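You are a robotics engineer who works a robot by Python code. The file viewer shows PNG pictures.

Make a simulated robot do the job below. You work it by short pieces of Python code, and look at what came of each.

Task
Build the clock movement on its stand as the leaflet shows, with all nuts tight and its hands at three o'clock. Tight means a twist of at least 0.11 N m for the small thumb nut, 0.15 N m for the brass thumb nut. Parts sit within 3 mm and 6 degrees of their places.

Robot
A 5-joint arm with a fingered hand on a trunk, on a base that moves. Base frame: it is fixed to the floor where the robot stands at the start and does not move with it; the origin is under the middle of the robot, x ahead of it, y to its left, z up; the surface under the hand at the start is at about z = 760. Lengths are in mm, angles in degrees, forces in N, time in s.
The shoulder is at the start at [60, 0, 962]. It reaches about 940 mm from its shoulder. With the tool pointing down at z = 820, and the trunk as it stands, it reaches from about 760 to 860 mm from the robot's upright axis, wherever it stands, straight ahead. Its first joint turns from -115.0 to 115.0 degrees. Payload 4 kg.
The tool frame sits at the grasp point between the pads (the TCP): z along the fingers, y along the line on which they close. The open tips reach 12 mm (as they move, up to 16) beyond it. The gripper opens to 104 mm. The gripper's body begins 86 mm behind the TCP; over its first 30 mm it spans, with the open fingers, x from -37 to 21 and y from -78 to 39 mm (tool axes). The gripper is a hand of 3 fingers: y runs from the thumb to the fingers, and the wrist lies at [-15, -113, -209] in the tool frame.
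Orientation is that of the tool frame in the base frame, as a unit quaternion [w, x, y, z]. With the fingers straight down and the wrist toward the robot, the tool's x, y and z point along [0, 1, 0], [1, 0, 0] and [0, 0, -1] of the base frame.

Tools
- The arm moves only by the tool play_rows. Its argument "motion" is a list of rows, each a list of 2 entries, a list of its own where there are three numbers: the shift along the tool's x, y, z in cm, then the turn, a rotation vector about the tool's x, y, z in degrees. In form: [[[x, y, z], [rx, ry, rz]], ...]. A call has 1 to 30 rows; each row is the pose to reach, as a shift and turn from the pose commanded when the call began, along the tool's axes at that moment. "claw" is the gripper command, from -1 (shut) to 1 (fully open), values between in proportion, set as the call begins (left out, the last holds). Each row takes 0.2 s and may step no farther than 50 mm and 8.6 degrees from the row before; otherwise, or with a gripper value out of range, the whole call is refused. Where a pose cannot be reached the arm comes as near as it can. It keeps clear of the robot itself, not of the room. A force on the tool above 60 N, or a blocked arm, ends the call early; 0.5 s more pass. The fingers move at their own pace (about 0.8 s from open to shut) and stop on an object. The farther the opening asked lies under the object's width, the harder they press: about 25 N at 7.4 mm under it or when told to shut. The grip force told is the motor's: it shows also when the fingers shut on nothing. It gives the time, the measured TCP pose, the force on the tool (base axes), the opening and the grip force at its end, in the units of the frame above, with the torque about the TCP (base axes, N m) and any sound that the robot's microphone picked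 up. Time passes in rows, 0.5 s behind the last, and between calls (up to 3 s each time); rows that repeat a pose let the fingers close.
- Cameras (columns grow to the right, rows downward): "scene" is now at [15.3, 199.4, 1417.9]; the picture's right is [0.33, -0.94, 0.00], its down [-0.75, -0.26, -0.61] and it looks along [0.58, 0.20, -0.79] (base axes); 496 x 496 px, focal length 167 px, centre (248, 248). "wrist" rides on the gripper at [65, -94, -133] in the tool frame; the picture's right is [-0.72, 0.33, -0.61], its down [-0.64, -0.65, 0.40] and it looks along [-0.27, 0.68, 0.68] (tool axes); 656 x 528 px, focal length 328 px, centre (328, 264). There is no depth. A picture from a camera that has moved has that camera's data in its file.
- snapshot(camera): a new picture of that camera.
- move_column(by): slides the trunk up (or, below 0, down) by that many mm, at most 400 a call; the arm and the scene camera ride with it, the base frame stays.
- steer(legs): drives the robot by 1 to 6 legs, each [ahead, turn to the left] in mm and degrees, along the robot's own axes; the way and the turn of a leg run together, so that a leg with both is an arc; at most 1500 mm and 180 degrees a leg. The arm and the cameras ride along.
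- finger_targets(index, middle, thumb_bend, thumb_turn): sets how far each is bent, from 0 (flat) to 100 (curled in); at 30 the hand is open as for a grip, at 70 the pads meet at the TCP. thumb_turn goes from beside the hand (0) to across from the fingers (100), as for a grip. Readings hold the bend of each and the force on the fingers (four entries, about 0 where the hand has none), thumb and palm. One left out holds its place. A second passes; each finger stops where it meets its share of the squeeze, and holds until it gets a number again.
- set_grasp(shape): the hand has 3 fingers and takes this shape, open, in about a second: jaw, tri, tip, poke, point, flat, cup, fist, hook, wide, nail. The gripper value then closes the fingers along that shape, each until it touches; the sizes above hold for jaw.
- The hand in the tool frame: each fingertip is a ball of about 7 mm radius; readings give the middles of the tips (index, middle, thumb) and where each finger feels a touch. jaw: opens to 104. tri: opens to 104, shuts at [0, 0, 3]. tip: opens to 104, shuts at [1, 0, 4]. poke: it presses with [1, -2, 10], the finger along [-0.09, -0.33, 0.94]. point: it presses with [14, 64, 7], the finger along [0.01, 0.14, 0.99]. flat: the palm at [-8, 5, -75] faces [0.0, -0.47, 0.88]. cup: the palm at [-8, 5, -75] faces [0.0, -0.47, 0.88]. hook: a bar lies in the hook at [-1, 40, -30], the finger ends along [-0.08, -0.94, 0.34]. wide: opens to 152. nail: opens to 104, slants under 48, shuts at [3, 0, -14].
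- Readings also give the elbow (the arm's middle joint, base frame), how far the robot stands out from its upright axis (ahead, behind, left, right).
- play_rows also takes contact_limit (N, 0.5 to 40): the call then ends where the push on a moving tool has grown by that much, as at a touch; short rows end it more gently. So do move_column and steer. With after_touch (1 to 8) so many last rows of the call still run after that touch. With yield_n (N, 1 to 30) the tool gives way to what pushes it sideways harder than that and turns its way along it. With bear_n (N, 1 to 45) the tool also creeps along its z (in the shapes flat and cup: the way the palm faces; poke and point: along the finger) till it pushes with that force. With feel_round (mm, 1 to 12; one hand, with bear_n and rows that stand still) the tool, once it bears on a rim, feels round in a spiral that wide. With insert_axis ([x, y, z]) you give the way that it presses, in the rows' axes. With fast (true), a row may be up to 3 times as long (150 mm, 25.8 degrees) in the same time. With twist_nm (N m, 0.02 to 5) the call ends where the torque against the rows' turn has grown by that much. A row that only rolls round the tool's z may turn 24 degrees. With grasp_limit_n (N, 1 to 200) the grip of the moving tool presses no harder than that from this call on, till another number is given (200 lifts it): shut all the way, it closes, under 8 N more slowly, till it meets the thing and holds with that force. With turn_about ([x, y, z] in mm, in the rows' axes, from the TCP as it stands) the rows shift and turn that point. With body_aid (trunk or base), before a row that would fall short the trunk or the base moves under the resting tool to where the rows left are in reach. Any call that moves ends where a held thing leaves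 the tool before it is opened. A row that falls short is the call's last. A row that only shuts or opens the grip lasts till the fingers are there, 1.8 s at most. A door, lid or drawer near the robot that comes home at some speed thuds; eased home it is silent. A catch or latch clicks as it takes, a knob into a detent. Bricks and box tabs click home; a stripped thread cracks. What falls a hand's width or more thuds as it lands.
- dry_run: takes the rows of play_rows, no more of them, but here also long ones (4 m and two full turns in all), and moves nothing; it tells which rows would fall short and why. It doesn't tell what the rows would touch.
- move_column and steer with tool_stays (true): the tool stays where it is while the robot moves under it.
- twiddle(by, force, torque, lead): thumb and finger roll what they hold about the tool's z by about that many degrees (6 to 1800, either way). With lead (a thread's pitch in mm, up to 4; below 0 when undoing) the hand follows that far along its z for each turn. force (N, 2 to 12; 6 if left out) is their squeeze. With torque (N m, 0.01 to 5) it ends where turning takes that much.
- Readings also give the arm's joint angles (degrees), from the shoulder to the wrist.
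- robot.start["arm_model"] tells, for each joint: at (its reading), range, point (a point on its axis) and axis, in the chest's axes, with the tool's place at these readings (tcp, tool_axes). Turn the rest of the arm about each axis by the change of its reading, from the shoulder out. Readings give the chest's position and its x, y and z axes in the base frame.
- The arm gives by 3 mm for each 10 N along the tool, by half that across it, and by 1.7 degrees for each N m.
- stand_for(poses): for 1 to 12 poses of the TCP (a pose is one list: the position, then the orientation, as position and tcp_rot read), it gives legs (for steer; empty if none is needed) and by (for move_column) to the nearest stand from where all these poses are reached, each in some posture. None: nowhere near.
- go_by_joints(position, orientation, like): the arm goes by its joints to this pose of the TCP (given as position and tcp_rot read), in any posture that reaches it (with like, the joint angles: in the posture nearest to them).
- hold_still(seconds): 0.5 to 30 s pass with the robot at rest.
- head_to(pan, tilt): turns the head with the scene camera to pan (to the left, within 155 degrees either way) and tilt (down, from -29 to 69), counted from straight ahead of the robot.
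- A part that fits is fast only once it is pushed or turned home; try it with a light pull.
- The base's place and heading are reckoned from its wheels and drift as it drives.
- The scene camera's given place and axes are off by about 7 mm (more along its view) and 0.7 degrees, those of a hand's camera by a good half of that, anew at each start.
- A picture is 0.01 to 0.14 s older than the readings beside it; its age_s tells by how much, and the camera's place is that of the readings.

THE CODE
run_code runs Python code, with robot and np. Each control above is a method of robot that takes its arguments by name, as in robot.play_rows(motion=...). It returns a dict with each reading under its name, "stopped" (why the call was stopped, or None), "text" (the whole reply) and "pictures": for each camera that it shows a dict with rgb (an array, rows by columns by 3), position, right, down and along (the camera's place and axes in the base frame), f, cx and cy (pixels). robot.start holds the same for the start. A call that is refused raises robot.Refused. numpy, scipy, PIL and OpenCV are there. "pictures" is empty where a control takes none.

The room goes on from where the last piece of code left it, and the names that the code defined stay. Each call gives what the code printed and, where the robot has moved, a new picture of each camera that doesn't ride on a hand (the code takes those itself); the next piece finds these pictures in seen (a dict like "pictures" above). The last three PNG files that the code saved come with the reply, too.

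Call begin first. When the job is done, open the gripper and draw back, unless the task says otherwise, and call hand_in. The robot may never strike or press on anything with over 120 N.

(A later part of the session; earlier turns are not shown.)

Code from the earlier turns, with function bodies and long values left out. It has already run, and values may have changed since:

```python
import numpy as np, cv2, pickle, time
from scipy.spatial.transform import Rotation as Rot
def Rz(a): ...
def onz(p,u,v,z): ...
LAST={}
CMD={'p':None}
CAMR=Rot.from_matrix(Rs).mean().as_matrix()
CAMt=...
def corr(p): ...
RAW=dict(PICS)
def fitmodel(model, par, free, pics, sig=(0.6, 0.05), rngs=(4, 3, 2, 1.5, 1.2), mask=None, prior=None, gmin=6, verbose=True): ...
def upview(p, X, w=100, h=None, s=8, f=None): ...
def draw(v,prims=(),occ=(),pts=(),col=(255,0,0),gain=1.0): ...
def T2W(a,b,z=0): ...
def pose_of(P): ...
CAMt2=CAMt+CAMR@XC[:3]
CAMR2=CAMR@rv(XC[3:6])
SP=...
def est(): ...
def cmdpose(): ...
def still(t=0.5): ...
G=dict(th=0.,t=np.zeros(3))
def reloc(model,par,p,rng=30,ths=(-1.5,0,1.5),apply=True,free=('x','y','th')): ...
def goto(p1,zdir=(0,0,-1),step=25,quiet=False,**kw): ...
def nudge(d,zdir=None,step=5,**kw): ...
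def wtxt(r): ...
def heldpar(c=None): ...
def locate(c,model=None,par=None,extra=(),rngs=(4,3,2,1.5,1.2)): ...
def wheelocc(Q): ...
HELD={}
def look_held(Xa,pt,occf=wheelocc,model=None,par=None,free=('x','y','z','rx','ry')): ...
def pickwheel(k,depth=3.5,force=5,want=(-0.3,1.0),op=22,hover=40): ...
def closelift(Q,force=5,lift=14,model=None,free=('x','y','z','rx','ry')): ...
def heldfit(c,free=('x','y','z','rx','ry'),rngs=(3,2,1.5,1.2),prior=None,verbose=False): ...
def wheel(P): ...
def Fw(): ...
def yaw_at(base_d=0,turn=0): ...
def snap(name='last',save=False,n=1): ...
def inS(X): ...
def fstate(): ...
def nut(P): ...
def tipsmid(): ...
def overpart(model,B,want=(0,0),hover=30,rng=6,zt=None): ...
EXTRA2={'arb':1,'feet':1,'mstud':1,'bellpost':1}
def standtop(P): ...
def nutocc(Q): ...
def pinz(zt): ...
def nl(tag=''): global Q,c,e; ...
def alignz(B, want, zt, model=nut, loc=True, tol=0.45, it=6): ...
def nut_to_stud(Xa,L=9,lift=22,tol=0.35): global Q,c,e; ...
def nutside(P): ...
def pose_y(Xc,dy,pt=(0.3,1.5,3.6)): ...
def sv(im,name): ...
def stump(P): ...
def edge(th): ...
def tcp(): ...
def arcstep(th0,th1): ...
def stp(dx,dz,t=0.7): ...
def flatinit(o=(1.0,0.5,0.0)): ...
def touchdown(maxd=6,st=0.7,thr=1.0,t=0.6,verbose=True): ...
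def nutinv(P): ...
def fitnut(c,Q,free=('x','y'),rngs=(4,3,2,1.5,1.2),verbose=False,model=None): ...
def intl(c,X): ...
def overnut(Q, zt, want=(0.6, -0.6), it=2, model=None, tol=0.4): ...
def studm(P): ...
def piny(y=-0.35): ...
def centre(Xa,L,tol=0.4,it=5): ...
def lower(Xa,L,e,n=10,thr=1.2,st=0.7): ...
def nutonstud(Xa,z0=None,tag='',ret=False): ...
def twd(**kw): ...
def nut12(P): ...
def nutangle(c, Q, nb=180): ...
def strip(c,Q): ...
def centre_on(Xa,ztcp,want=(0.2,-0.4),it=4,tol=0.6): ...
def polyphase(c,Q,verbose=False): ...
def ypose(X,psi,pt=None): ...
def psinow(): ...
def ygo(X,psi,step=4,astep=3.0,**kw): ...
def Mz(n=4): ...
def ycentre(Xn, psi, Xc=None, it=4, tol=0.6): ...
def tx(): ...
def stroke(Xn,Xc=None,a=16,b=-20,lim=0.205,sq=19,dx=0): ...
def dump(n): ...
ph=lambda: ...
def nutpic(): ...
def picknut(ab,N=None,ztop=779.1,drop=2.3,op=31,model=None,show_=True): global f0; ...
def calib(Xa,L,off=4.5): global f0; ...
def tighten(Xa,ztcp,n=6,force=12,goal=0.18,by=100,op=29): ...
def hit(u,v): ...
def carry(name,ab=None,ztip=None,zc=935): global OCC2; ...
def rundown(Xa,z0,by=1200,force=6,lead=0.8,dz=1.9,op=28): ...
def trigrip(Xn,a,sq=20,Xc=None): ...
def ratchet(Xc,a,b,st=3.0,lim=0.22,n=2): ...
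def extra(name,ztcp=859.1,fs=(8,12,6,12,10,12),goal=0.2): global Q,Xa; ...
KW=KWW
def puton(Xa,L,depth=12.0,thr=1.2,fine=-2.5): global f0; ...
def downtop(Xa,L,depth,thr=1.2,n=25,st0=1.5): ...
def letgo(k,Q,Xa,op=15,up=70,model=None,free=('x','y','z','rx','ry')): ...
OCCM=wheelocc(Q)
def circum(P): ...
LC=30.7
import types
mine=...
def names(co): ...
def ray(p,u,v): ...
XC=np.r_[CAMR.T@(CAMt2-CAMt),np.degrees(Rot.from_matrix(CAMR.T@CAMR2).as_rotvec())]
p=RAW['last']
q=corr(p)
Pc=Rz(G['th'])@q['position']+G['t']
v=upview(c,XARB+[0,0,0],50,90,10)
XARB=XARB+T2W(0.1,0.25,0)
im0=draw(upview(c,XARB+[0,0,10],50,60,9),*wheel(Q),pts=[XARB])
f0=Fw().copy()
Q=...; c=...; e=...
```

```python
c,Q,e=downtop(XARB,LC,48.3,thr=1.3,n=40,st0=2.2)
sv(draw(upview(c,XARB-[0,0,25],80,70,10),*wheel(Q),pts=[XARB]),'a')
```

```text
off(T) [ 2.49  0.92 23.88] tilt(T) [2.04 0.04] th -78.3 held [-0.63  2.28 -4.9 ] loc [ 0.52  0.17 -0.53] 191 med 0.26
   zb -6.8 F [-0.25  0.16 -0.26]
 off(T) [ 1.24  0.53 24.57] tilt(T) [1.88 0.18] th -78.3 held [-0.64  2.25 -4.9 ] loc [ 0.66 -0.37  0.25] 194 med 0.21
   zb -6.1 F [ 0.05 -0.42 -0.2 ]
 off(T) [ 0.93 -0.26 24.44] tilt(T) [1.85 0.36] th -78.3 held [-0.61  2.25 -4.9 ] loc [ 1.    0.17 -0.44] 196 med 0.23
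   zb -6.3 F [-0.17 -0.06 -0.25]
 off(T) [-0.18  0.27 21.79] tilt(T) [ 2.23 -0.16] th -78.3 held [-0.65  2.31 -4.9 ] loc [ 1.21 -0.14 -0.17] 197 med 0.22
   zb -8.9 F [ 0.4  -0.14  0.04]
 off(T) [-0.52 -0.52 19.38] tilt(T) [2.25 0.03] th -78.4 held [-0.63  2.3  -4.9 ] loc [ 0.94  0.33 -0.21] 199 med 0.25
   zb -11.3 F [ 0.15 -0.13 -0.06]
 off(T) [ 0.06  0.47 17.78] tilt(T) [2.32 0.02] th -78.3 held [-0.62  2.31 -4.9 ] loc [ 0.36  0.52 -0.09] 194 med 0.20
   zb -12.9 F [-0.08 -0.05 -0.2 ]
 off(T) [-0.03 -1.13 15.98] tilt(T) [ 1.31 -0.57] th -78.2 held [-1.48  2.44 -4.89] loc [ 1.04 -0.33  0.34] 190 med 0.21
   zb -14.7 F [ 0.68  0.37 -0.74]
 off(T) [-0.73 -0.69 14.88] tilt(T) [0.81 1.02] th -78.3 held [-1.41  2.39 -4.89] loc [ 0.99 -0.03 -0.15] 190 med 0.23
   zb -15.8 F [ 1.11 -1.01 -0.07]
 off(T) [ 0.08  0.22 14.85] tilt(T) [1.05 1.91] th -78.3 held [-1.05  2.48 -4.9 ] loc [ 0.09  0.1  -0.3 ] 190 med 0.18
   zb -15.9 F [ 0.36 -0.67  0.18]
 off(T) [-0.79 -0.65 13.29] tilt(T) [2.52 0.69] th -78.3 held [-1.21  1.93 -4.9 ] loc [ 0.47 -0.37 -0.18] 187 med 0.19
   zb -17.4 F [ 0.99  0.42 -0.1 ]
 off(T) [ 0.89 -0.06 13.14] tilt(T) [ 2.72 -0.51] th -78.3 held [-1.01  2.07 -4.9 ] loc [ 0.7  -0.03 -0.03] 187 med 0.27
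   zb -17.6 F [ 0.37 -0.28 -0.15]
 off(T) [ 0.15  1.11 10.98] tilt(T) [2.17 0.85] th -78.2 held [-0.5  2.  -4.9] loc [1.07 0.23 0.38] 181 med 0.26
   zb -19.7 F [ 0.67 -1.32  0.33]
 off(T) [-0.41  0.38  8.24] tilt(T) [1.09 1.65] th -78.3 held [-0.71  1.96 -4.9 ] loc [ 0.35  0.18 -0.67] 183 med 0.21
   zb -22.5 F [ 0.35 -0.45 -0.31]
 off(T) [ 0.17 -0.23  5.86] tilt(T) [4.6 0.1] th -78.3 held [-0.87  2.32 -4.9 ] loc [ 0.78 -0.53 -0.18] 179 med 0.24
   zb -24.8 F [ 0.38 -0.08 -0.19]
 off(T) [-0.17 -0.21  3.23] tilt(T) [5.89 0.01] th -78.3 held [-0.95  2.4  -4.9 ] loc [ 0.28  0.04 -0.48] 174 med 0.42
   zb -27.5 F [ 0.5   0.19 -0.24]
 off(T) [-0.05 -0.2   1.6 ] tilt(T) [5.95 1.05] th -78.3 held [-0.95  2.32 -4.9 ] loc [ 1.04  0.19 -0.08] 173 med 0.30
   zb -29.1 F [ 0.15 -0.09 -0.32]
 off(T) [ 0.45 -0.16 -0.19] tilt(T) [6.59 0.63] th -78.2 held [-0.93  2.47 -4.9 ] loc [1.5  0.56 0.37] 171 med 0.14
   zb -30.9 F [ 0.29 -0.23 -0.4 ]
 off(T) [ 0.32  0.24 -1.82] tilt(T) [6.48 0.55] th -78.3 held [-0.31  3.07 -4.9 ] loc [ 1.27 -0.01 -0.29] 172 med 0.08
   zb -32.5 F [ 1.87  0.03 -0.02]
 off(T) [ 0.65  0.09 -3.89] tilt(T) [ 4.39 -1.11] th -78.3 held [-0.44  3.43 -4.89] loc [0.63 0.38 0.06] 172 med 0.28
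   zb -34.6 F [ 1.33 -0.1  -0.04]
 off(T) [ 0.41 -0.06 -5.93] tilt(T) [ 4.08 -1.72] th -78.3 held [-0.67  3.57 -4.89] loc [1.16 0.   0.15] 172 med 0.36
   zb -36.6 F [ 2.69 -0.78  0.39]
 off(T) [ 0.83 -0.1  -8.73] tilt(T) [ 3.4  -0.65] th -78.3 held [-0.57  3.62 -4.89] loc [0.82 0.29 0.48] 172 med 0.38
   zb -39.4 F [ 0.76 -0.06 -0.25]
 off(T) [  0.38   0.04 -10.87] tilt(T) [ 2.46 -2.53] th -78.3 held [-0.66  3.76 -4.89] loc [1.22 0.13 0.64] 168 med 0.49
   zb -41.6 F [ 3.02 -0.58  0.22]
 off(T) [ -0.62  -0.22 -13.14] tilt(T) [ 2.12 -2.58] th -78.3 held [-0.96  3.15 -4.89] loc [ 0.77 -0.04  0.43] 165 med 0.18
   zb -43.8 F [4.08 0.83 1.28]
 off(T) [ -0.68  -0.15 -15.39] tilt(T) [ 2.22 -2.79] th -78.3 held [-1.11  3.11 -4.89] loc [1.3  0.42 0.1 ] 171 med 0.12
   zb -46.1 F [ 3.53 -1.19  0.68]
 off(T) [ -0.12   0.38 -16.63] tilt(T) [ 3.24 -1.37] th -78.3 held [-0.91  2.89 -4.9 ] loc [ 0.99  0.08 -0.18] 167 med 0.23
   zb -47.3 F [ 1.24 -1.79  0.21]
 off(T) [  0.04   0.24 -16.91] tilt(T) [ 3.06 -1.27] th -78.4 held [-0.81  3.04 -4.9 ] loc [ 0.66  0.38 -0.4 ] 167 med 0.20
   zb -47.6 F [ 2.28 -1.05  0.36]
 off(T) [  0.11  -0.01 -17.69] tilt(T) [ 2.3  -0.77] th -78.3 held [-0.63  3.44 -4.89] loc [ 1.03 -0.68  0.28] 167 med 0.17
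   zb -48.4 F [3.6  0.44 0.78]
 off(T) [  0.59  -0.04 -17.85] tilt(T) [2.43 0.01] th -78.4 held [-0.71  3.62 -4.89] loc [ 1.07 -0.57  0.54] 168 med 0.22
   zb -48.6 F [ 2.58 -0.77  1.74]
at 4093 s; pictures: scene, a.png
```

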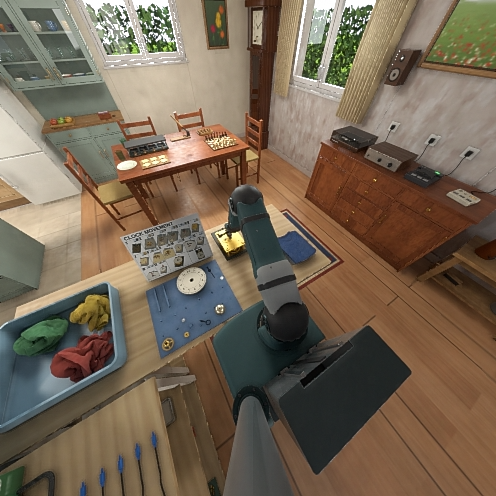

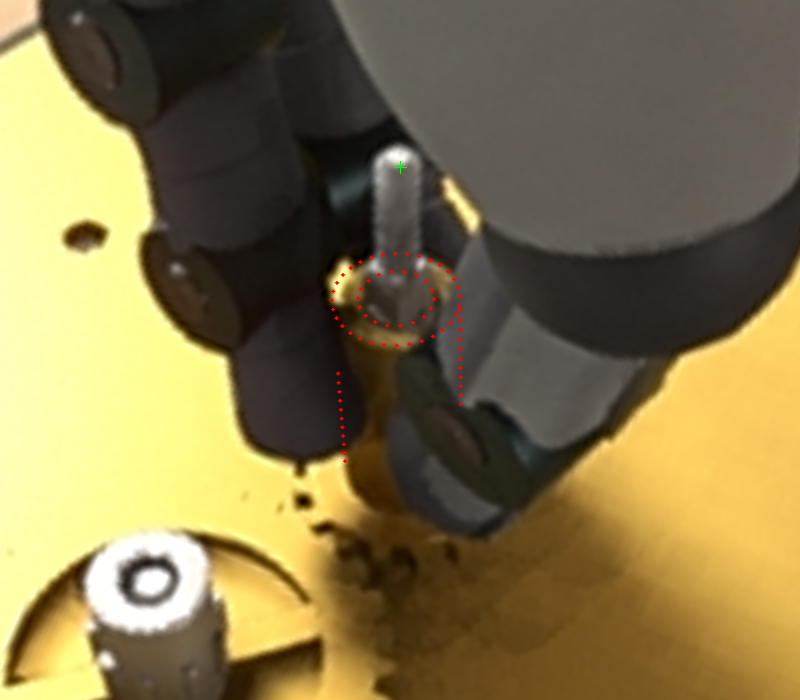

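```python
EXTRA2['arb']=False
Q,c=letgo('cannon',Q,XARB,op=20,up=55,free=('x','y'))
c=snap(n=4); locate(c,standtop,SP,extra=wheelocc(Q))
sv(draw(upview(c,XARB-[0,0,30],90,80,10),pts=[XARB,XARB-[0,0,15],XARB-[0,0,18]]),'a')
sv(draw(upview(c,XARB-[0,0,12],26,32,25),gain=1.1),'b')
```

```text
n 75 med 0.31 x=847.27(0.11) y=213.59(0.07)
cannon rest [ -0.1   -0.06 875.05]
at 4098 s; pictures: scene, a.png, b.png
```

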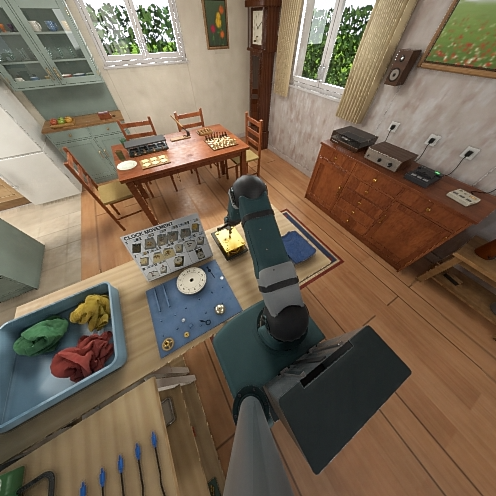

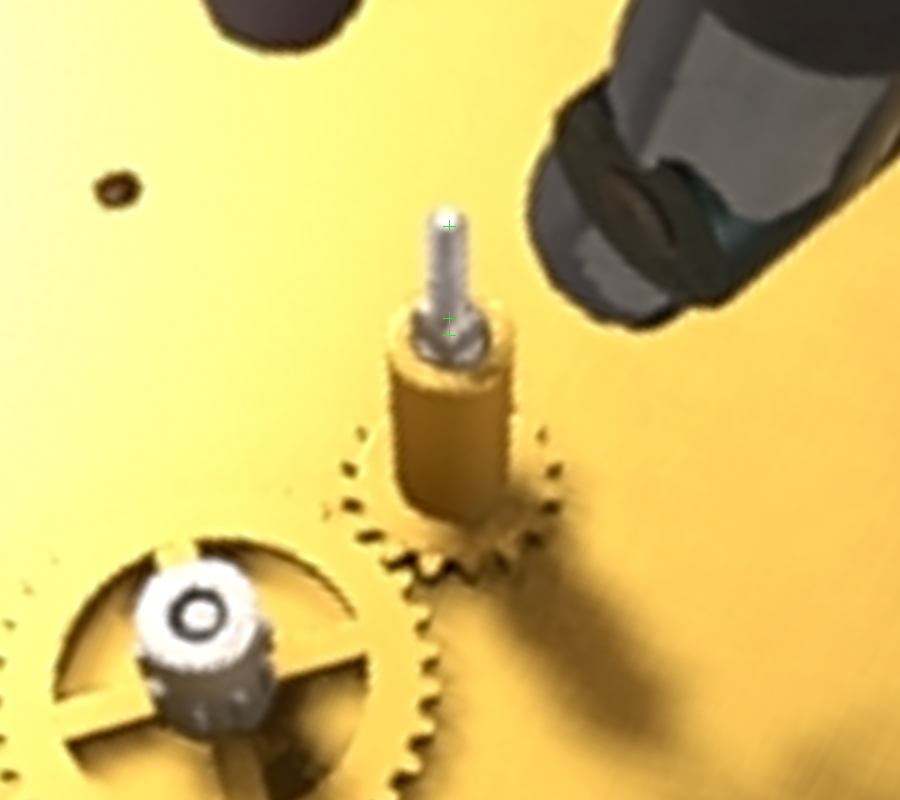

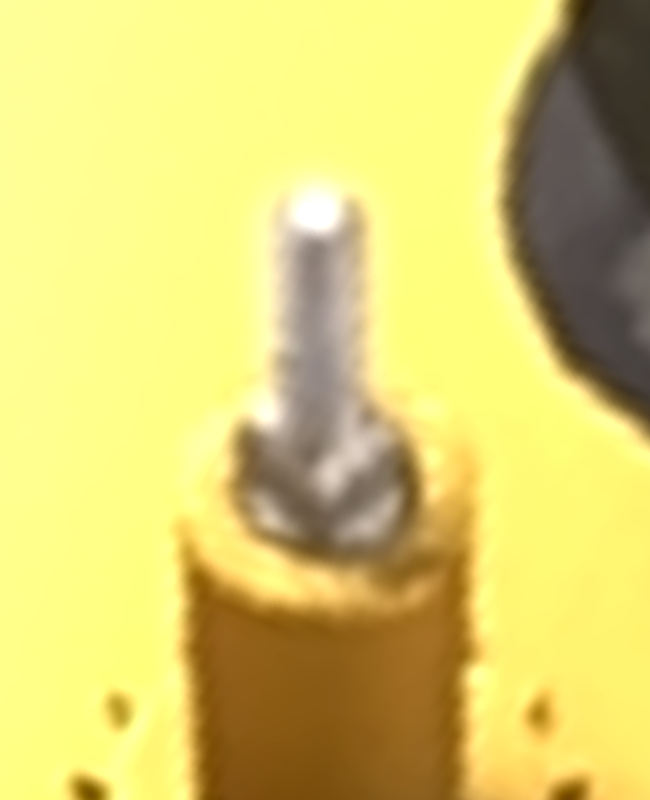

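```python
CAN=dict(Q); OCCC=[(XARB[0],XARB[1],844,875,6.8)]
goto(T2W(680,50,935),step=35,quiet=True)
goto(T2W(500,370,890),step=35,quiet=True)
Q,p=pickwheel('hour',depth=4,op=30,want=(0,0.6))
print(intl(p,pose_of(Q)[0]),Fw(),wtxt(LAST))
sv(draw(upview(p,pose_of(Q)[0]-[0,0,10],85,75,9),*wheel(Q)),'b')
```

```text
n 109 med 0.13 x=274.28(0.05) y=547.35(0.05)
moved [-1.62  0.03  0.  ]
 part in tool [ 0.56  1.15 13.26] med 0.24
 part in tool [ 0.33  1.02 -3.93] med 0.25
[ 0.33  1.02 -3.93] [0.04 0.25 0.  ] ['ft_force: [-0.4, -0.3, -0.3]', 'mean force: [-0.07, 0.24, 0.0]', 'moment: [0.01, 0.0, -0.02]', 'grip_width: 30.2', 'grip_force: 0.0', 'shape: tri', 'bend: [58.0, 59.0, 58.0, 100.0]', 'finger forces: [0.1, 0.1, 0.0, 0.0, 0.1, 0.1]', 'fingertips: [[9.6, 21.9, 4.4], [-8.4, 22.7, 3.9], [0.0, -22.6, 4.0]]']
at 4111 s; pictures: scene, b.png
```

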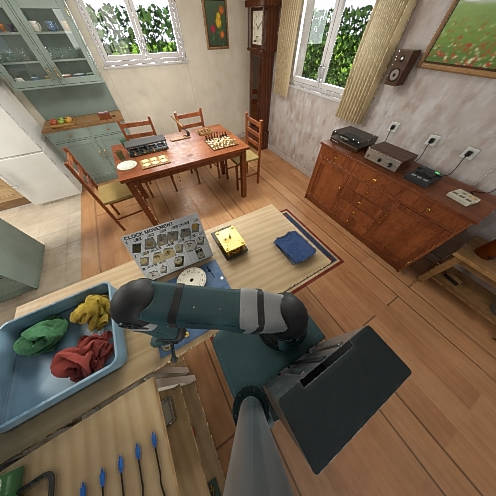

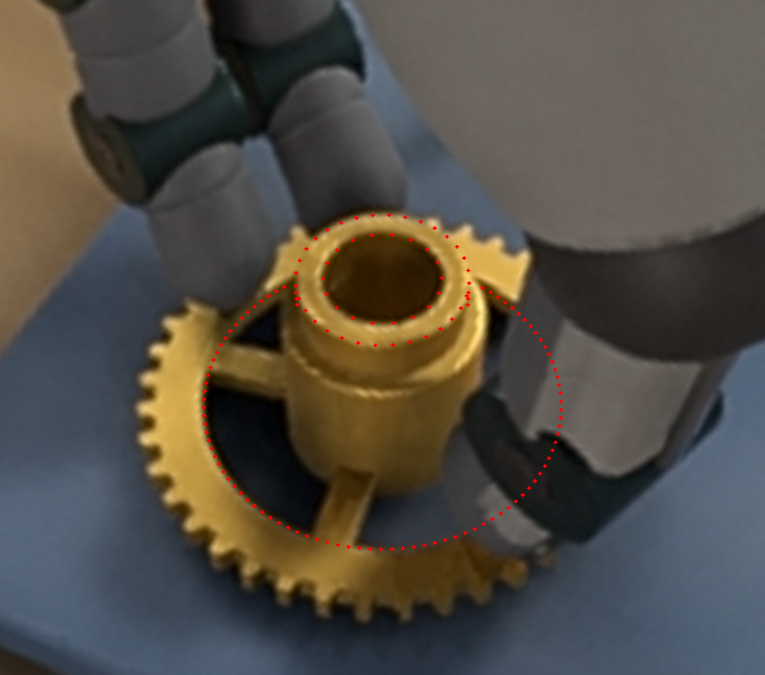

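```python
nudge([0,0,-1],step=2); still(0.5); c=snap(n=2); Q,_=fitmodel(wheel,Q,['x','y','r','rb','ri'],[c],sig=None,rngs=(3,2,1.5,1.2))
Q,c=closelift(Q,6,18,free=('x','y','rx','ry'))
im0=draw(upview(c,pose_of(Q)[0]-[0,0,12],66,60,8),*wheel(Q))
ft=np.array(LAST['fingertips'])[:,:2]; print('circum',circum(ft))
Q2=heldfit(c,('x','y','z','rx','ry'),prior=dict(x=2,y=2,z=2,rx=3,ry=3),verbose=True); print(HELD['o'])
LH=24.0
XH=XARB*[1,1,0]+[0,0,874.6]
goto(np.r_[est()[0][:2],880],step=15,quiet=True)
goto(T2W(680,50,950),step=30,quiet=True)
goto(np.r_[XH[:2],935],step=30,quiet=True); still(0.6)
c=snap(n=3); OCC2=wheelocc(heldpar(c))+OCCM+OCCC; reloc(standtop,SP,c,rng=6,ths=(0,),free=('x','y')); CMD['p']=None; OCC2=OCCM+OCCC
c,Q,e=look_held(XH,[0,0,-LH],**KW)
sv(np.hstack([im0,draw(upview(c,pose_of(Q)[0]-[0,0,12],66,60,8),*wheel(Q))]),'b')
sv(draw(upview(c,XH,140,120,6),*standtop(SP),pts=[XH]),'a')
```

```text
n 85 med 0.19 x=275.21(0.08) y=547.40(0.07) r=9.31(0.08) rb=6.52(0.09) ri=20.90(0.09)
['ft_force: [-0.4, -0.1, 1.0]', 'mean force: [0.16, 0.04, 0.59]', 'moment: [-0.01, -0.01, -0.01]', 'grip_width: 13.1', 'grip_force: 5.6', 'shape: tri', 'bend: [65.0, 67.0, 63.0, 100.0]', 'finger forces: [3.7, 2.5, 0.0, 0.1, 5.8, 0.0]', 'fingertips: [[8.5, 12.4, 4.0], [-9.3, 11.4, 4.2], [-0.5, -17.7, 2.9]]', 'touch: [[6.3, 8.0, 5.3], [-5.3, 7.2, 4.0], [0.7, -10.9, 2.9]]']
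['ft_force: [0.4, 0.0, -0.7]', 'mean force: [-0.25, 0.08, -0.6]', 'moment: [-0.01, -0.02, 0.03]', 'grip_width: 12.9', 'grip_force: 5.9', 'shape: tri', 'bend: [65.0, 66.0, 63.0, 100.0]', 'finger forces: [3.3, 2.8, 0.0, 0.0, 5.4, 0.0]', 'fingertips: [[8.9, 13.1, 5.3], [-7.1, 11.6, 3.7], [-0.5, -17.0, 3.5]]', 'touch: [[6.9, 7.7, 4.2], [-6.0, 7.1, 4.4], [1.7, -10.8, 3.7]]']
n 97 med 0.19 x=274.16(0.06) y=545.79(0.07) rx=-0.42(0.41) ry=-0.71(0.32)
[ 0.7   0.32 -5.03] [ 0.01  0.   -1.  ]
circum [ 2.18 -1.32]
n 97 med 0.16 x=274.51(0.19) y=546.18(0.22) z=808.82(0.35) rx=-0.80(0.39) ry=-0.14(0.37)
[ 0.41  0.76 -4.42]
n 176 med 0.31 x=846.57(0.04) y=213.02(0.04)
shift [0.87 0.05 0.  ] 0.00
 off(T) [ 2.9  -3.7  39.55] tilt(T) [2.41 0.84] th -95.2 held [ 0.83  1.13 -4.42] loc [0.37 0.19 0.24] 177 med 0.26
at 4127 s; pictures: scene, b.png, a.png
```

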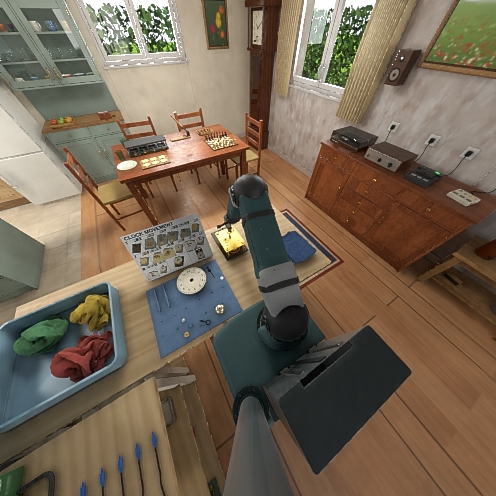

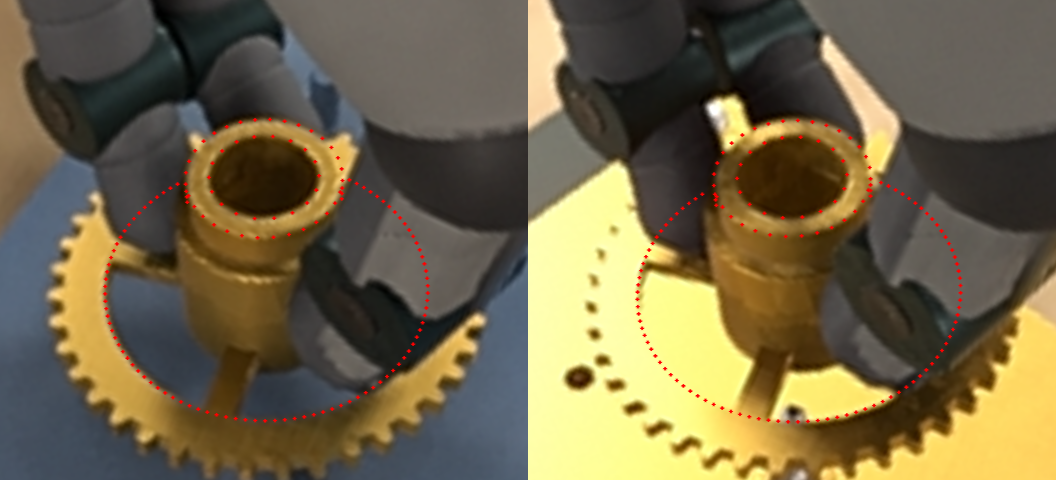

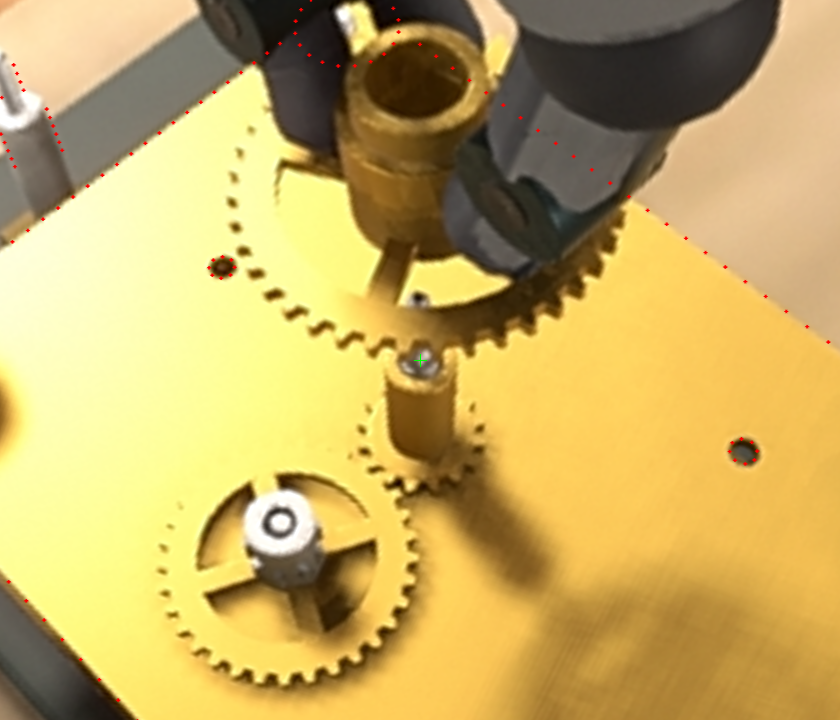

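```python
EXTRA2['bellpost']=False
pinz(-4.7)
c,Q,e=look_held(XH,[0,0,-LH],**KW)
nudge(np.r_[-e[:2],-(e[2]-24)],step=6); c,Q,e=look_held(XH,[0,0,-LH],**KW)
nudge(np.r_[-e[:2],-(e[2]-10)],step=4,contact_limit=2.5); CMD['p']=None; c,Q,e=look_held(XH,[0,0,-LH],**KW)
nudge(np.r_[-e[:2],-(e[2]-3)],step=3)
c,Q,e=centre(XH,LH,tol=0.4,it=4)
still(0.8); f0=Fw().copy()
for i in range(14):
    nudge(np.r_[-0.5*e[:2],-0.8],step=2); still(0.5); c,Q,e=look_held(XH,[0,0,-LH],**KW); F=Fw()-f0; print('   F',F.round(2))
    if F[2]>1.3 or e[2]<-4: break
sv(draw(upview(c,XH,80,70,10),*wheel(Q),pts=[XH]),'a')
```

```text
off(T) [ 2.82 -3.68 39.82] tilt(T) [2.4  0.82] th -95.2 held [ 0.8  1.  -4.7] loc [0.4  0.14 0.23] 156 med 0.25
 off(T) [-1.56  1.45 23.63] tilt(T) [2.53 0.39] th -95.0 held [ 0.51  1.   -4.7 ] loc [-0.12 -0.43 -0.18] 151 med 0.27
 off(T) [-0.63  0.94 11.75] tilt(T) [1.98 0.37] th -95.1 held [ 0.62  0.47 -4.7 ] loc [ 0.38 -0.36  0.49] 146 med 0.19
 off(T) [ 0.17 -0.08  3.07] tilt(T) [ 2.31 -0.21] th -95.1 held [ 0.25  0.57 -4.7 ] loc [ 0.33 -0.39  0.6 ] 149 med 0.21
 off(T) [-0.2   0.03  2.64] tilt(T) [ 2.44 -0.15] th -95.1 held [ 0.28  0.59 -4.7 ] loc [ 0.45 -0.55  0.77] 150 med 0.23
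   F [0.03 0.09 0.17]
 off(T) [-0.62  0.25  1.91] tilt(T) [2.17 0.67] th -95.0 held [ 0.46  0.65 -4.7 ] loc [ 0.06 -0.31  0.06] 150 med 0.26
   F [-0.28 -0.28 -0.13]
 off(T) [0.22 0.49 0.53] tilt(T) [3.94 0.  ] th -95.1 held [ 1.09  1.11 -4.7 ] loc [ 0.6  -0.49  0.26] 148 med 0.22
   F [-0.16 -0.27  0.  ]
 off(T) [0.24 0.42 0.07] tilt(T) [3.69 0.17] th -95.1 held [ 1.12  1.13 -4.7 ] loc [ 0.3  -0.57  0.15] 147 med 0.26
   F [0.14 0.12 0.89]
 off(T) [ 0.14  0.52 -0.19] tilt(T) [ 2.81 -0.37] th -95.0 held [ 0.82  1.11 -4.7 ] loc [ 0.13 -0.11  0.2 ] 147 med 0.25
   F [-0.08 -0.05  3.07]
at 4141 s; pictures: scene, a.png
```

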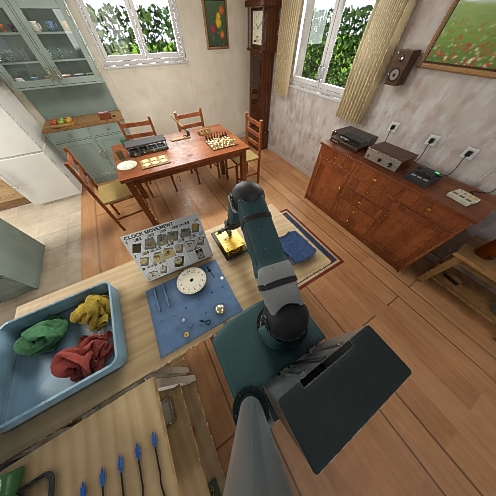

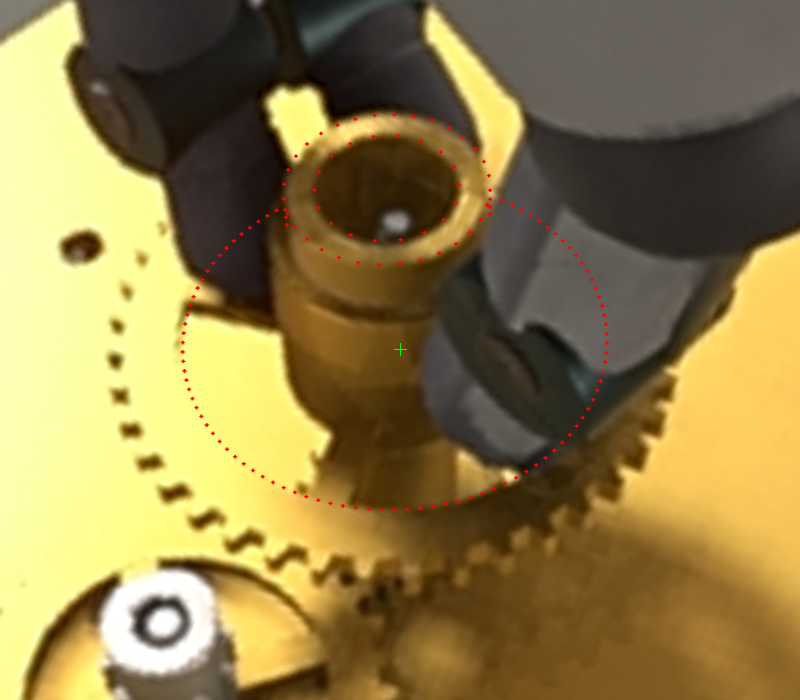

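```python
def feel(Xa,L,offs,thr=0.7,zdrop=-1.3):
    p0,R0=cmdpose(); p0=p0.copy()
    for o in offs:
        goto(p0+T2W(o[0],o[1],o[2] if len(o)>2 else 0),R0[:,2],step=2,quiet=True); still(0.7)
        c,Q,e=look_held(Xa,[0,0,-L],**KW); F=Fw()-f0; print('   ',o,'F',F.round(2))
        if F[2]<thr: break
    return c,Q,e
c,Q,e=feel(XH,LH,[(-0.4,-0.7),(-0.9,-1.0),(-0.2,-1.4),(0.5,-1.0),(0.6,-0.2),(-1.2,-0.2)])
sv(draw(upview(c,XH,80,70,10),*wheel(Q),pts=[XH]),'a')
```

```text
off(T) [-0.42 -0.11 -0.24] tilt(T) [ 2.88 -0.39] th -95.1 held [ 0.93  1.16 -4.7 ] loc [ 0.43 -0.1   0.24] 149 med 0.24
    (-0.4, -0.7) F [0.38 0.56 3.06]
 off(T) [-0.25 -0.3  -0.28] tilt(T) [1.76 0.23] th -95.1 held [ 0.89  1.02 -4.7 ] loc [ 0.58 -0.    0.09] 150 med 0.27
    (-0.9, -1.0) F [2.59 0.65 3.06]
 off(T) [-0.24 -0.3  -0.32] tilt(T) [ 2.16 -0.6 ] th -95.1 held [ 0.76  1.1  -4.7 ] loc [ 0.7  -0.12  0.34] 149 med 0.29
    (-0.2, -1.4) F [1.46 1.42 3.54]
 off(T) [ 0.53 -0.43 -0.05] tilt(T) [-0.11 -0.71] th -95.1 held [ 0.68  0.08 -4.7 ] loc [-0.07 -0.5   0.36] 151 med 0.30
    (0.5, -1.0) F [-0.19 -0.18  0.72]
 off(T) [ 0.19  0.53 -0.07] tilt(T) [-0.34  0.19] th -95.1 held [ 0.74 -0.02 -4.69] loc [ 0.14 -0.34  0.39] 148 med 0.29
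    (0.6, -0.2) F [-0.09  0.16  0.57]
at 4149 s; pictures: scene, a.png
```

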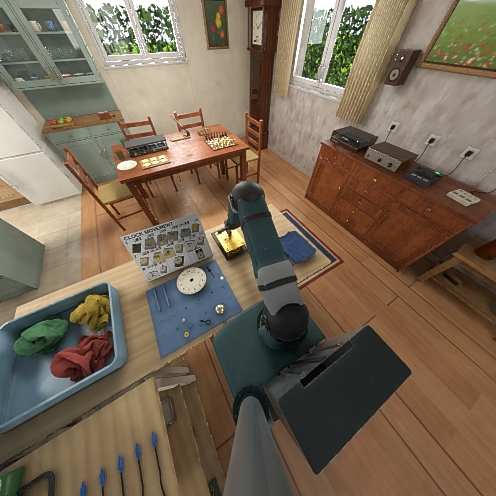

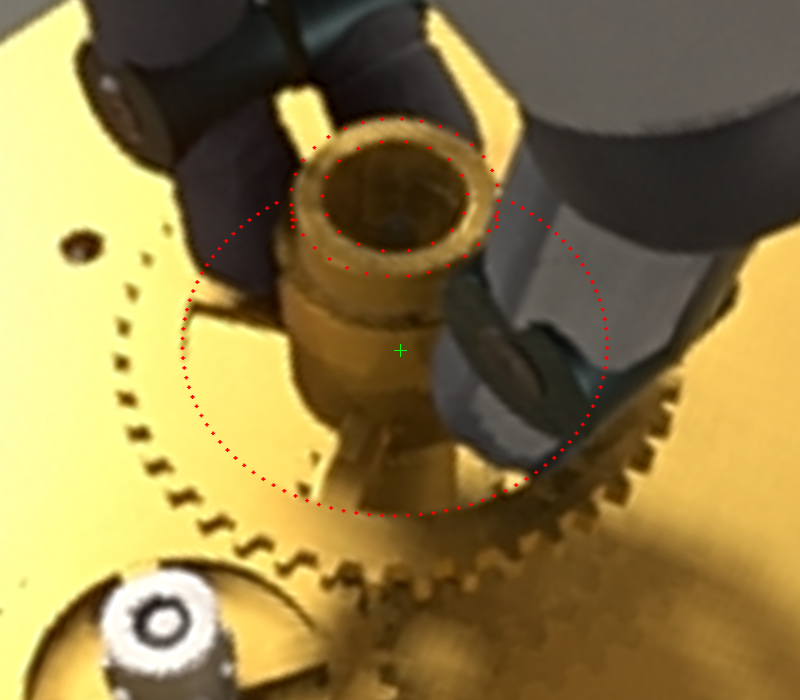

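```python
for i in range(6):
    nudge(np.r_[-0.5*e[:2],-0.7],step=2); still(0.5); c,Q,e=look_held(XH,[0,0,-LH],**KW); F=Fw()-f0; print('   F',F.round(2))
    if F[2]>2.2 or e[2]<-3: break
sv(draw(upview(c,XH,80,70,10),*wheel(Q),pts=[XH]),'a')
```

```text
off(T) [ 0.09  0.45 -0.19] tilt(T) [0.53 0.45] th -95.1 held [ 0.75  0.3  -4.7 ] loc [ 0.02 -0.27  0.35] 148 med 0.28
   F [-0.44 -0.33  0.28]
 off(T) [ 0.11  0.4  -0.49] tilt(T) [1.38 0.31] th -95.0 held [ 0.8   0.59 -4.7 ] loc [-0.1  -0.34 -0.04] 148 med 0.26
   F [0.06 0.1  2.55]
at 4152 s; pictures: scene, a.png
```

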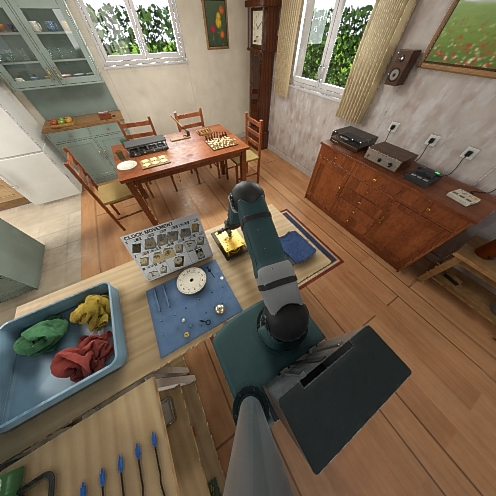

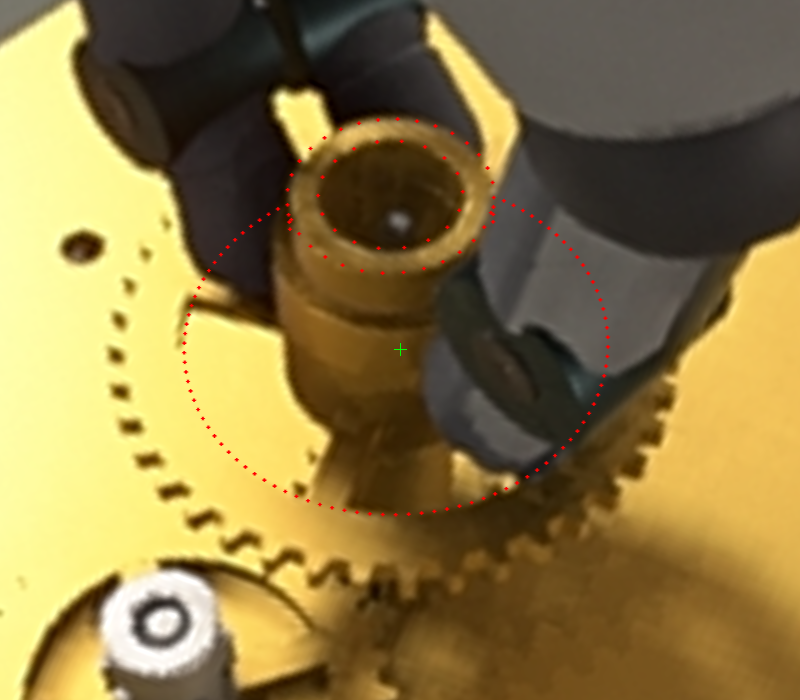

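```python
def hop(Xa,L,off,thr=1.5,up=1.5,zin=-2.5):
    X=Xa+T2W(off[0],off[1],0)
    nudge([0,0,up],step=2); still(0.5)
    c,Q,e=centre(X,L,tol=0.3,it=4)
    for i in range(10):
        nudge(np.r_[-0.5*e[:2],-0.7],step=2); still(0.5); c,Q,e=look_held(X,[0,0,-L],**KW); F=Fw()-f0; print('   F',F.round(2))
        if F[2]>thr or e[2]<zin: break
    return c,Q,e
c,Q,e=hop(XH,LH,(-0.9,-0.1))
sv(draw(upview(c,XH,80,70,10),*wheel(Q),pts=[XH]),'a')
```

```text
off(T) [ 1.37  0.04 -0.25] tilt(T) [ 1.09 -1.03] th -95.0 held [ 0.27  0.64 -4.7 ] loc [ 0.11 -0.52  0.4 ] 146 med 0.23
 off(T) [ 0.51 -0.17 -0.6 ] tilt(T) [ 1.02 -2.25] th -95.1 held [ 0.01  0.65 -4.7 ] loc [ 0.43 -0.37  0.72] 151 med 0.24
 off(T) [ 0.47 -0.14 -0.62] tilt(T) [ 2.11 -1.17] th -95.1 held [ 0.58  1.05 -4.7 ] loc [ 0.42 -0.35  0.72] 150 med 0.25
 off(T) [ 0.33 -0.01 -0.86] tilt(T) [ 1.24 -1.07] th -95.1 held [ 0.58  1.06 -4.7 ] loc [-0.17 -0.39  0.25] 151 med 0.26
 off(T) [ 0.39  0.02 -1.04] tilt(T) [ 0.99 -1.13] th -95.1 held [ 0.54  1.04 -4.7 ] loc [-0.2  -0.51  0.08] 150 med 0.25
   F [ 1.02 -0.79  0.46]
 off(T) [ 0.52 -0.13 -2.28] tilt(T) [ 1.54 -0.84] th -95.1 held [ 0.65  1.05 -4.7 ] loc [ 0.26 -0.17  0.72] 150 med 0.27
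   F [ 1.14 -0.11  0.21]
 off(T) [ 0.47 -0.21 -3.71] tilt(T) [ 2.15 -0.86] th -95.1 held [ 0.66  1.11 -4.7 ] loc [0.83 0.31 0.6 ] 149 med 0.27
   F [ 0.39 -0.28 -0.53]
at 4160 s; pictures: scene, a.png
```

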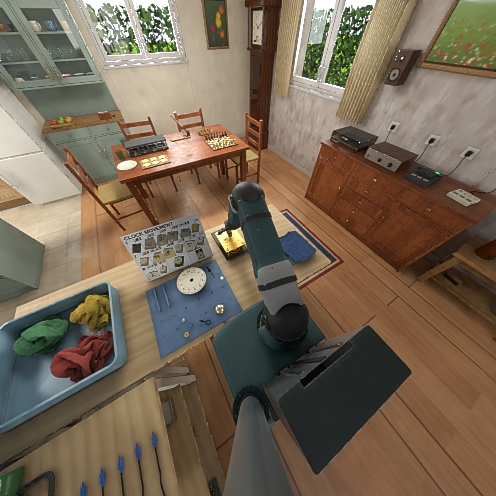

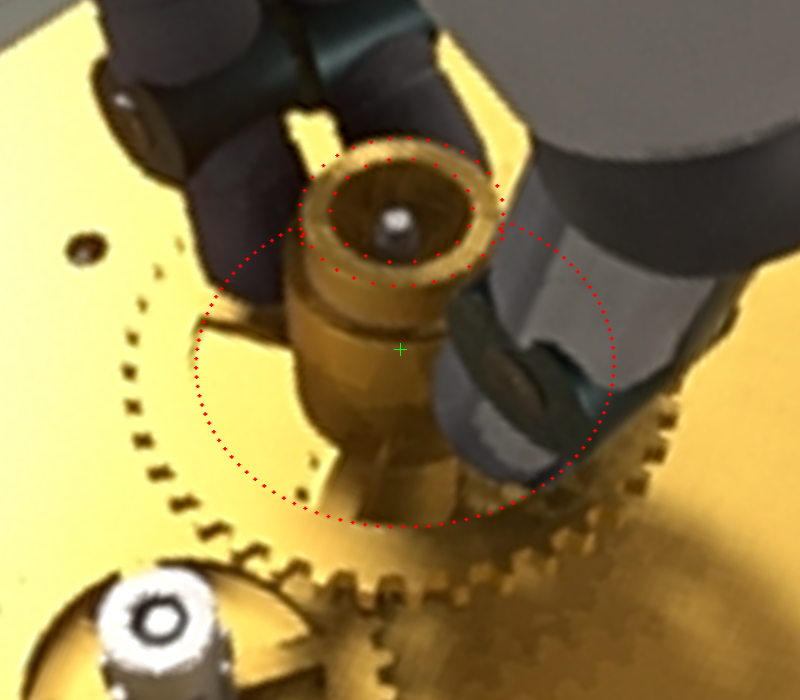

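```python
XH2=XH+T2W(-0.1,-0.25,0)
c,Q,e=downtop(XH2,LH,25.3,thr=1.6,n=30,st0=1.8)
sv(draw(upview(c,XH-[0,0,15],90,75,10),*wheel(Q),pts=[XH]),'a')
```

```text
off(T) [ 0.49  0.03 20.42] tilt(T) [1.42 0.97] th -95.1 held [ 1.05  0.86 -4.7 ] loc [0.91 0.3  0.72] 150 med 0.30
   zb -3.6 F [ 0.51 -0.51 -0.17]
 off(T) [-0.14 -0.19 19.24] tilt(T) [0.67 0.47] th -95.1 held [ 1.01  1.   -4.7 ] loc [-0.02 -0.18  0.15] 150 med 0.23
   zb -4.8 F [ 2.56 -0.66  0.55]
 off(T) [ 0.14 -0.14 17.36] tilt(T) [0.73 0.65] th -95.1 held [ 1.03  1.17 -4.7 ] loc [0.43 0.01 0.54] 149 med 0.20
   zb -6.6 F [ 2.6  -0.86  0.8 ]
 off(T) [ 0.31  0.1  16.31] tilt(T) [1.17 1.55] th -95.1 held [ 1.06  1.47 -4.7 ] loc [0.03 0.05 0.44] 148 med 0.18
   zb -7.7 F [ 2.87 -0.63  0.84]
 off(T) [ 0.39 -0.   14.52] tilt(T) [1.35 1.59] th -95.1 held [ 1.    1.57 -4.7 ] loc [ 0.62 -0.06  0.18] 148 med 0.21
   zb -9.5 F [ 2.52 -1.11  1.09]
 off(T) [ 0.34 -0.16 13.36] tilt(T) [1.47 1.28] th -95.1 held [ 1.11  1.92 -4.7 ] loc [ 0.79 -0.77  0.81] 150 med 0.18
   zb -10.6 F [ 4.4  -0.94  1.37]
 off(T) [ 0.18 -0.2  11.86] tilt(T) [1.07 1.46] th -95.2 held [ 1.26  2.05 -4.7 ] loc [ 0.2  -0.66  0.53] 149 med 0.22
   zb -12.1 F [ 5.03 -0.54  1.76]
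at 4171 s; pictures: scene, a.png
```

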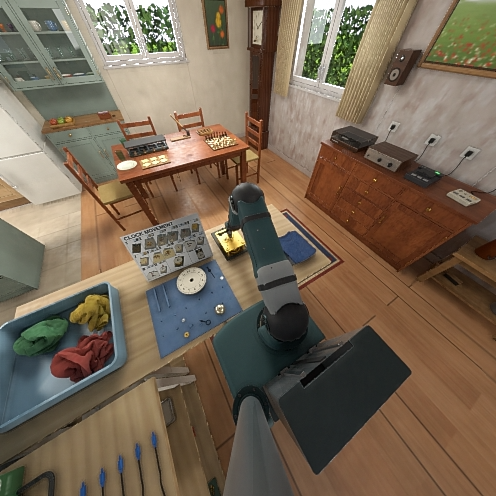

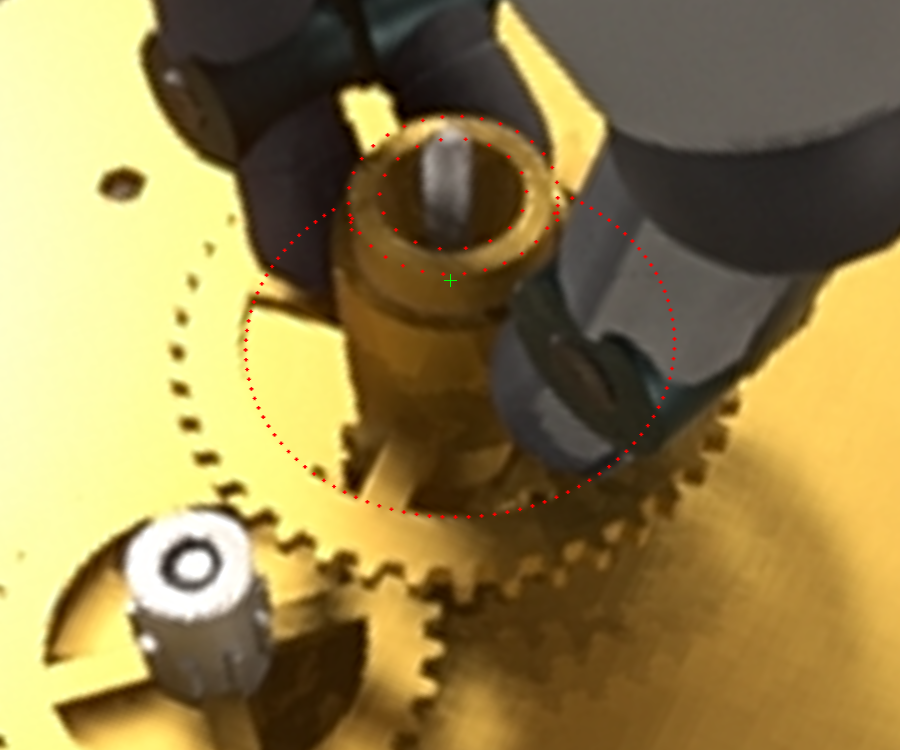

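```python
def downforce(Xa,L,depth,thr=1.5,n=30,st0=1.5,g=0.25,look=True):
    for i in range(n):
        F=Fw()-f0
        if look: c,Q,e=look_held(Xa,[0,0,0],**KW); zb=e[2]-L
        print('   zb %.1f'%zb,'F',F.round(2))
        big=np.linalg.norm(F[:2])>1.5
        if F[2]>thr and not big:
            still(1.0); F=Fw()-f0
            if F[2]>0.8*thr: break
        if np.linalg.norm(F)>8 or zb<-depth-2.5: break
        st=0 if big and i%3<2 else (st0 if zb>-depth+2.5 else 0.8)
        d=T2W(F[0],F[1],0)*g*(np.linalg.norm(F[:2])>0.6)
        nudge(d+[0,0,-st],step=2); still(0.6)
    return c,Q,e
c,Q,e=downforce(XH2,LH,25.3)
sv(draw(upview(c,XH-[0,0,15],90,75,10),*wheel(Q),pts=[XH]),'a')
```

```text
off(T) [ 0.11 -0.09 11.77] tilt(T) [0.49 2.23] th -95.2 held [ 1.4   2.01 -4.7 ] loc [ 0.17 -0.67  0.45] 150 med 0.24
   zb -12.2 F [ 4.74 -0.4   1.51]
 off(T) [ 0.29 -0.2  10.8 ] tilt(T) [-0.15  0.18] th -95.1 held [ 1.24  1.41 -4.7 ] loc [ 0.4  -0.19  0.09] 147 med 0.22
   zb -13.2 F [ 2.77 -0.59  0.63]
 off(T) [ 0.29 -0.16 10.68] tilt(T) [-0.34  0.36] th -95.1 held [ 1.21  1.03 -4.7 ] loc [ 0.44 -0.24  0.3 ] 144 med 0.21
   zb -13.3 F [ 1.7  -0.41  1.  ]
 off(T) [ 0.37 -0.12  8.23] tilt(T) [-0.49  0.85] th -95.1 held [ 1.33  0.76 -4.7 ] loc [ 0.9  -0.58  0.54] 146 med 0.20
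   zb -15.8 F [ 0.98 -0.3   0.08]
 off(T) [ 1.21 -0.68  6.92] tilt(T) [ 0.09 -0.22] th -95.1 held [ 1.15  0.68 -4.7 ] loc [ 0.3  -0.09  0.79] 143 med 0.25
   zb -17.1 F [ 0.11 -0.25 -0.27]
 off(T) [ 1.25 -0.73  5.57] tilt(T) [ 0.23 -0.5 ] th -95.1 held [ 1.12  0.67 -4.7 ] loc [ 0.83 -0.25  0.97] 143 med 0.21
   zb -18.4 F [-0.06 -0.03  0.07]
 off(T) [ 0.58 -0.23  4.25] tilt(T) [-0.84 -0.07] th -95.1 held [ 1.49 -0.15 -4.69] loc [ 0.53 -0.78  0.38] 141 med 0.22
   zb -19.8 F [-0.31 -0.05 -0.01]
 off(T) [ 0.16 -0.11  3.13] tilt(T) [-0.63 -0.83] th -95.1 held [ 1.36  0.08 -4.69] loc [ 0.24 -0.71  0.44] 140 med 0.28
   zb -20.9 F [ 0.47 -0.63  0.51]
 off(T) [ 0.06 -0.48  1.26] tilt(T) [-0.94 -1.36] th -95.1 held [ 0.9   0.45 -4.69] loc [-0.07 -0.84  0.75] 142 med 0.20
   zb -22.7 F [ 0.41 -0.44 -0.17]
 off(T) [ 0.21 -0.52  0.04] tilt(T) [-0.49 -2.02] th -95.1 held [ 0.83  0.39 -4.69] loc [ 0.89 -0.63  0.41] 141 med 0.17
   zb -24.0 F [ 0.27 -0.01 -0.27]
 off(T) [ 0.25 -0.53 -1.29] tilt(T) [-0.46 -1.82] th -95.1 held [ 0.84  0.37 -4.69] loc [ 0.59 -0.43  0.58] 142 med 0.16
   zb -25.3 F [-0.11  0.08 -0.28]
 off(T) [ 0.64 -0.04 -1.3 ] tilt(T) [-0.48 -0.7 ] th -95.2 held [ 1.53  0.65 -4.7 ] loc [ 0.55 -0.48  0.56] 143 med 0.18
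   zb -25.3 F [-0.15 -0.09 -0.24]
 off(T) [ 1.02  0.07 -2.55] tilt(T) [ 0.12 -0.52] th -95.1 held [ 1.69  0.84 -4.7 ] loc [ 0.46 -0.57  0.73] 139 med 0.11
   zb -26.6 F [-0.13 -0.2   0.23]
 off(T) [ 1.46  0.26 -2.49] tilt(T) [-0.12 -0.66] th -95.1 held [ 1.45  0.78 -4.7 ] loc [ 0.23 -0.12  0.33] 139 med 0.13
   zb -26.5 F [-0.27 -0.79  0.95]
 off(T) [ 1.68  0.23 -2.59] tilt(T) [ 0.46 -0.73] th -95.1 held [ 1.43  0.87 -4.7 ] loc [ 0.56 -0.08  0.69] 139 med 0.16
   zb -26.6 F [-0.29 -0.67  3.06]
at 4194 s; pictures: scene, a.png
```

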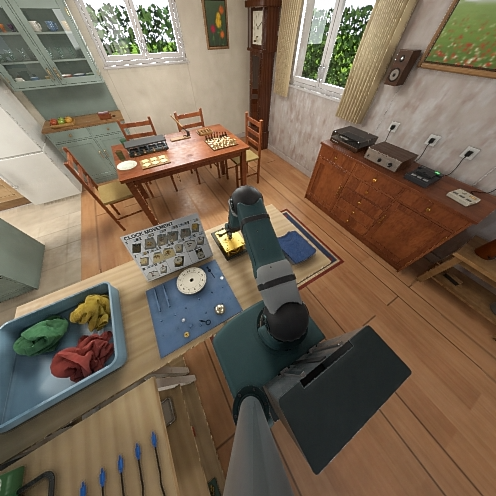

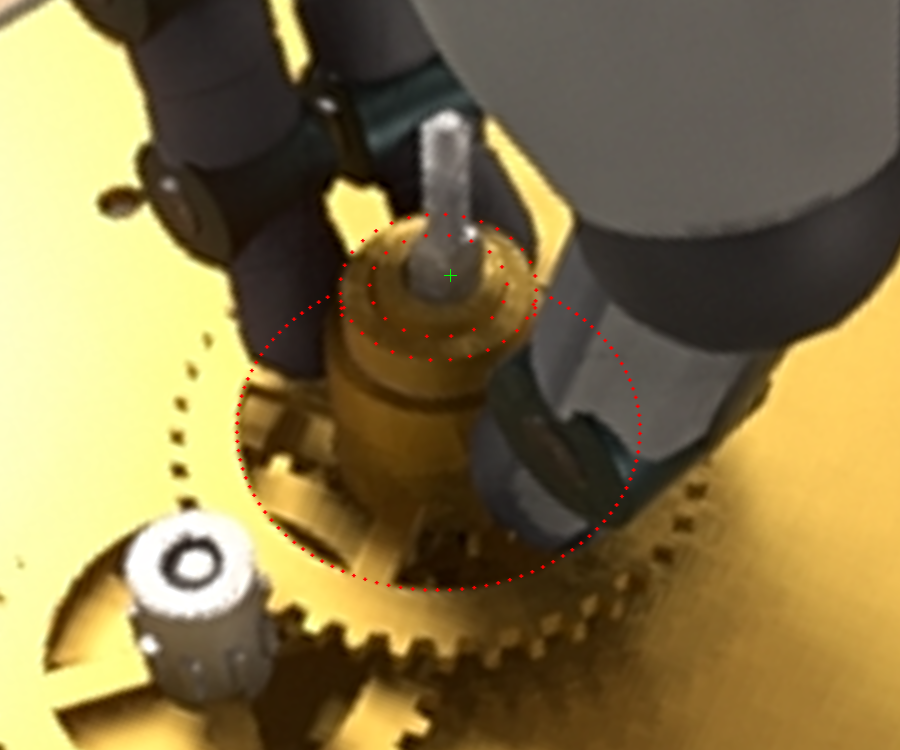

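```python
Q,c=letgo('hour',Q,XARB,op=28,up=60,free=('x','y','z','rx','ry'))
Q3,_=fitmodel(wheel,dict(Q,x=XARB[0],y=XARB[1],rx=0,ry=0),['z'],[c],sig=None,rngs=(3,2,1.5,1.2))
sv(draw(upview(c,XARB-[0,0,35],110,90,9)),'a')
goto(np.r_[est()[0][:2],960],step=15,quiet=True); goto(T2W(740,60,960),step=30,quiet=True); still(0.6)
cb=snap(n=3); sv(cb['rgb'],'b')
```

```text
STOPPED stopped in row 2: the held thing left the tool; the commanded pose is now the measured one
n 91 med 0.13 x=847.42(0.26) y=214.54(0.16) z=875.12(0.49) rx=-1.17(0.42) ry=0.62(0.35)
hour rest [  0.42   0.74 875.12]
n 94 med 0.46 z=874.75(0.12)
at 4204 s; pictures: scene, a.png, b.png
```

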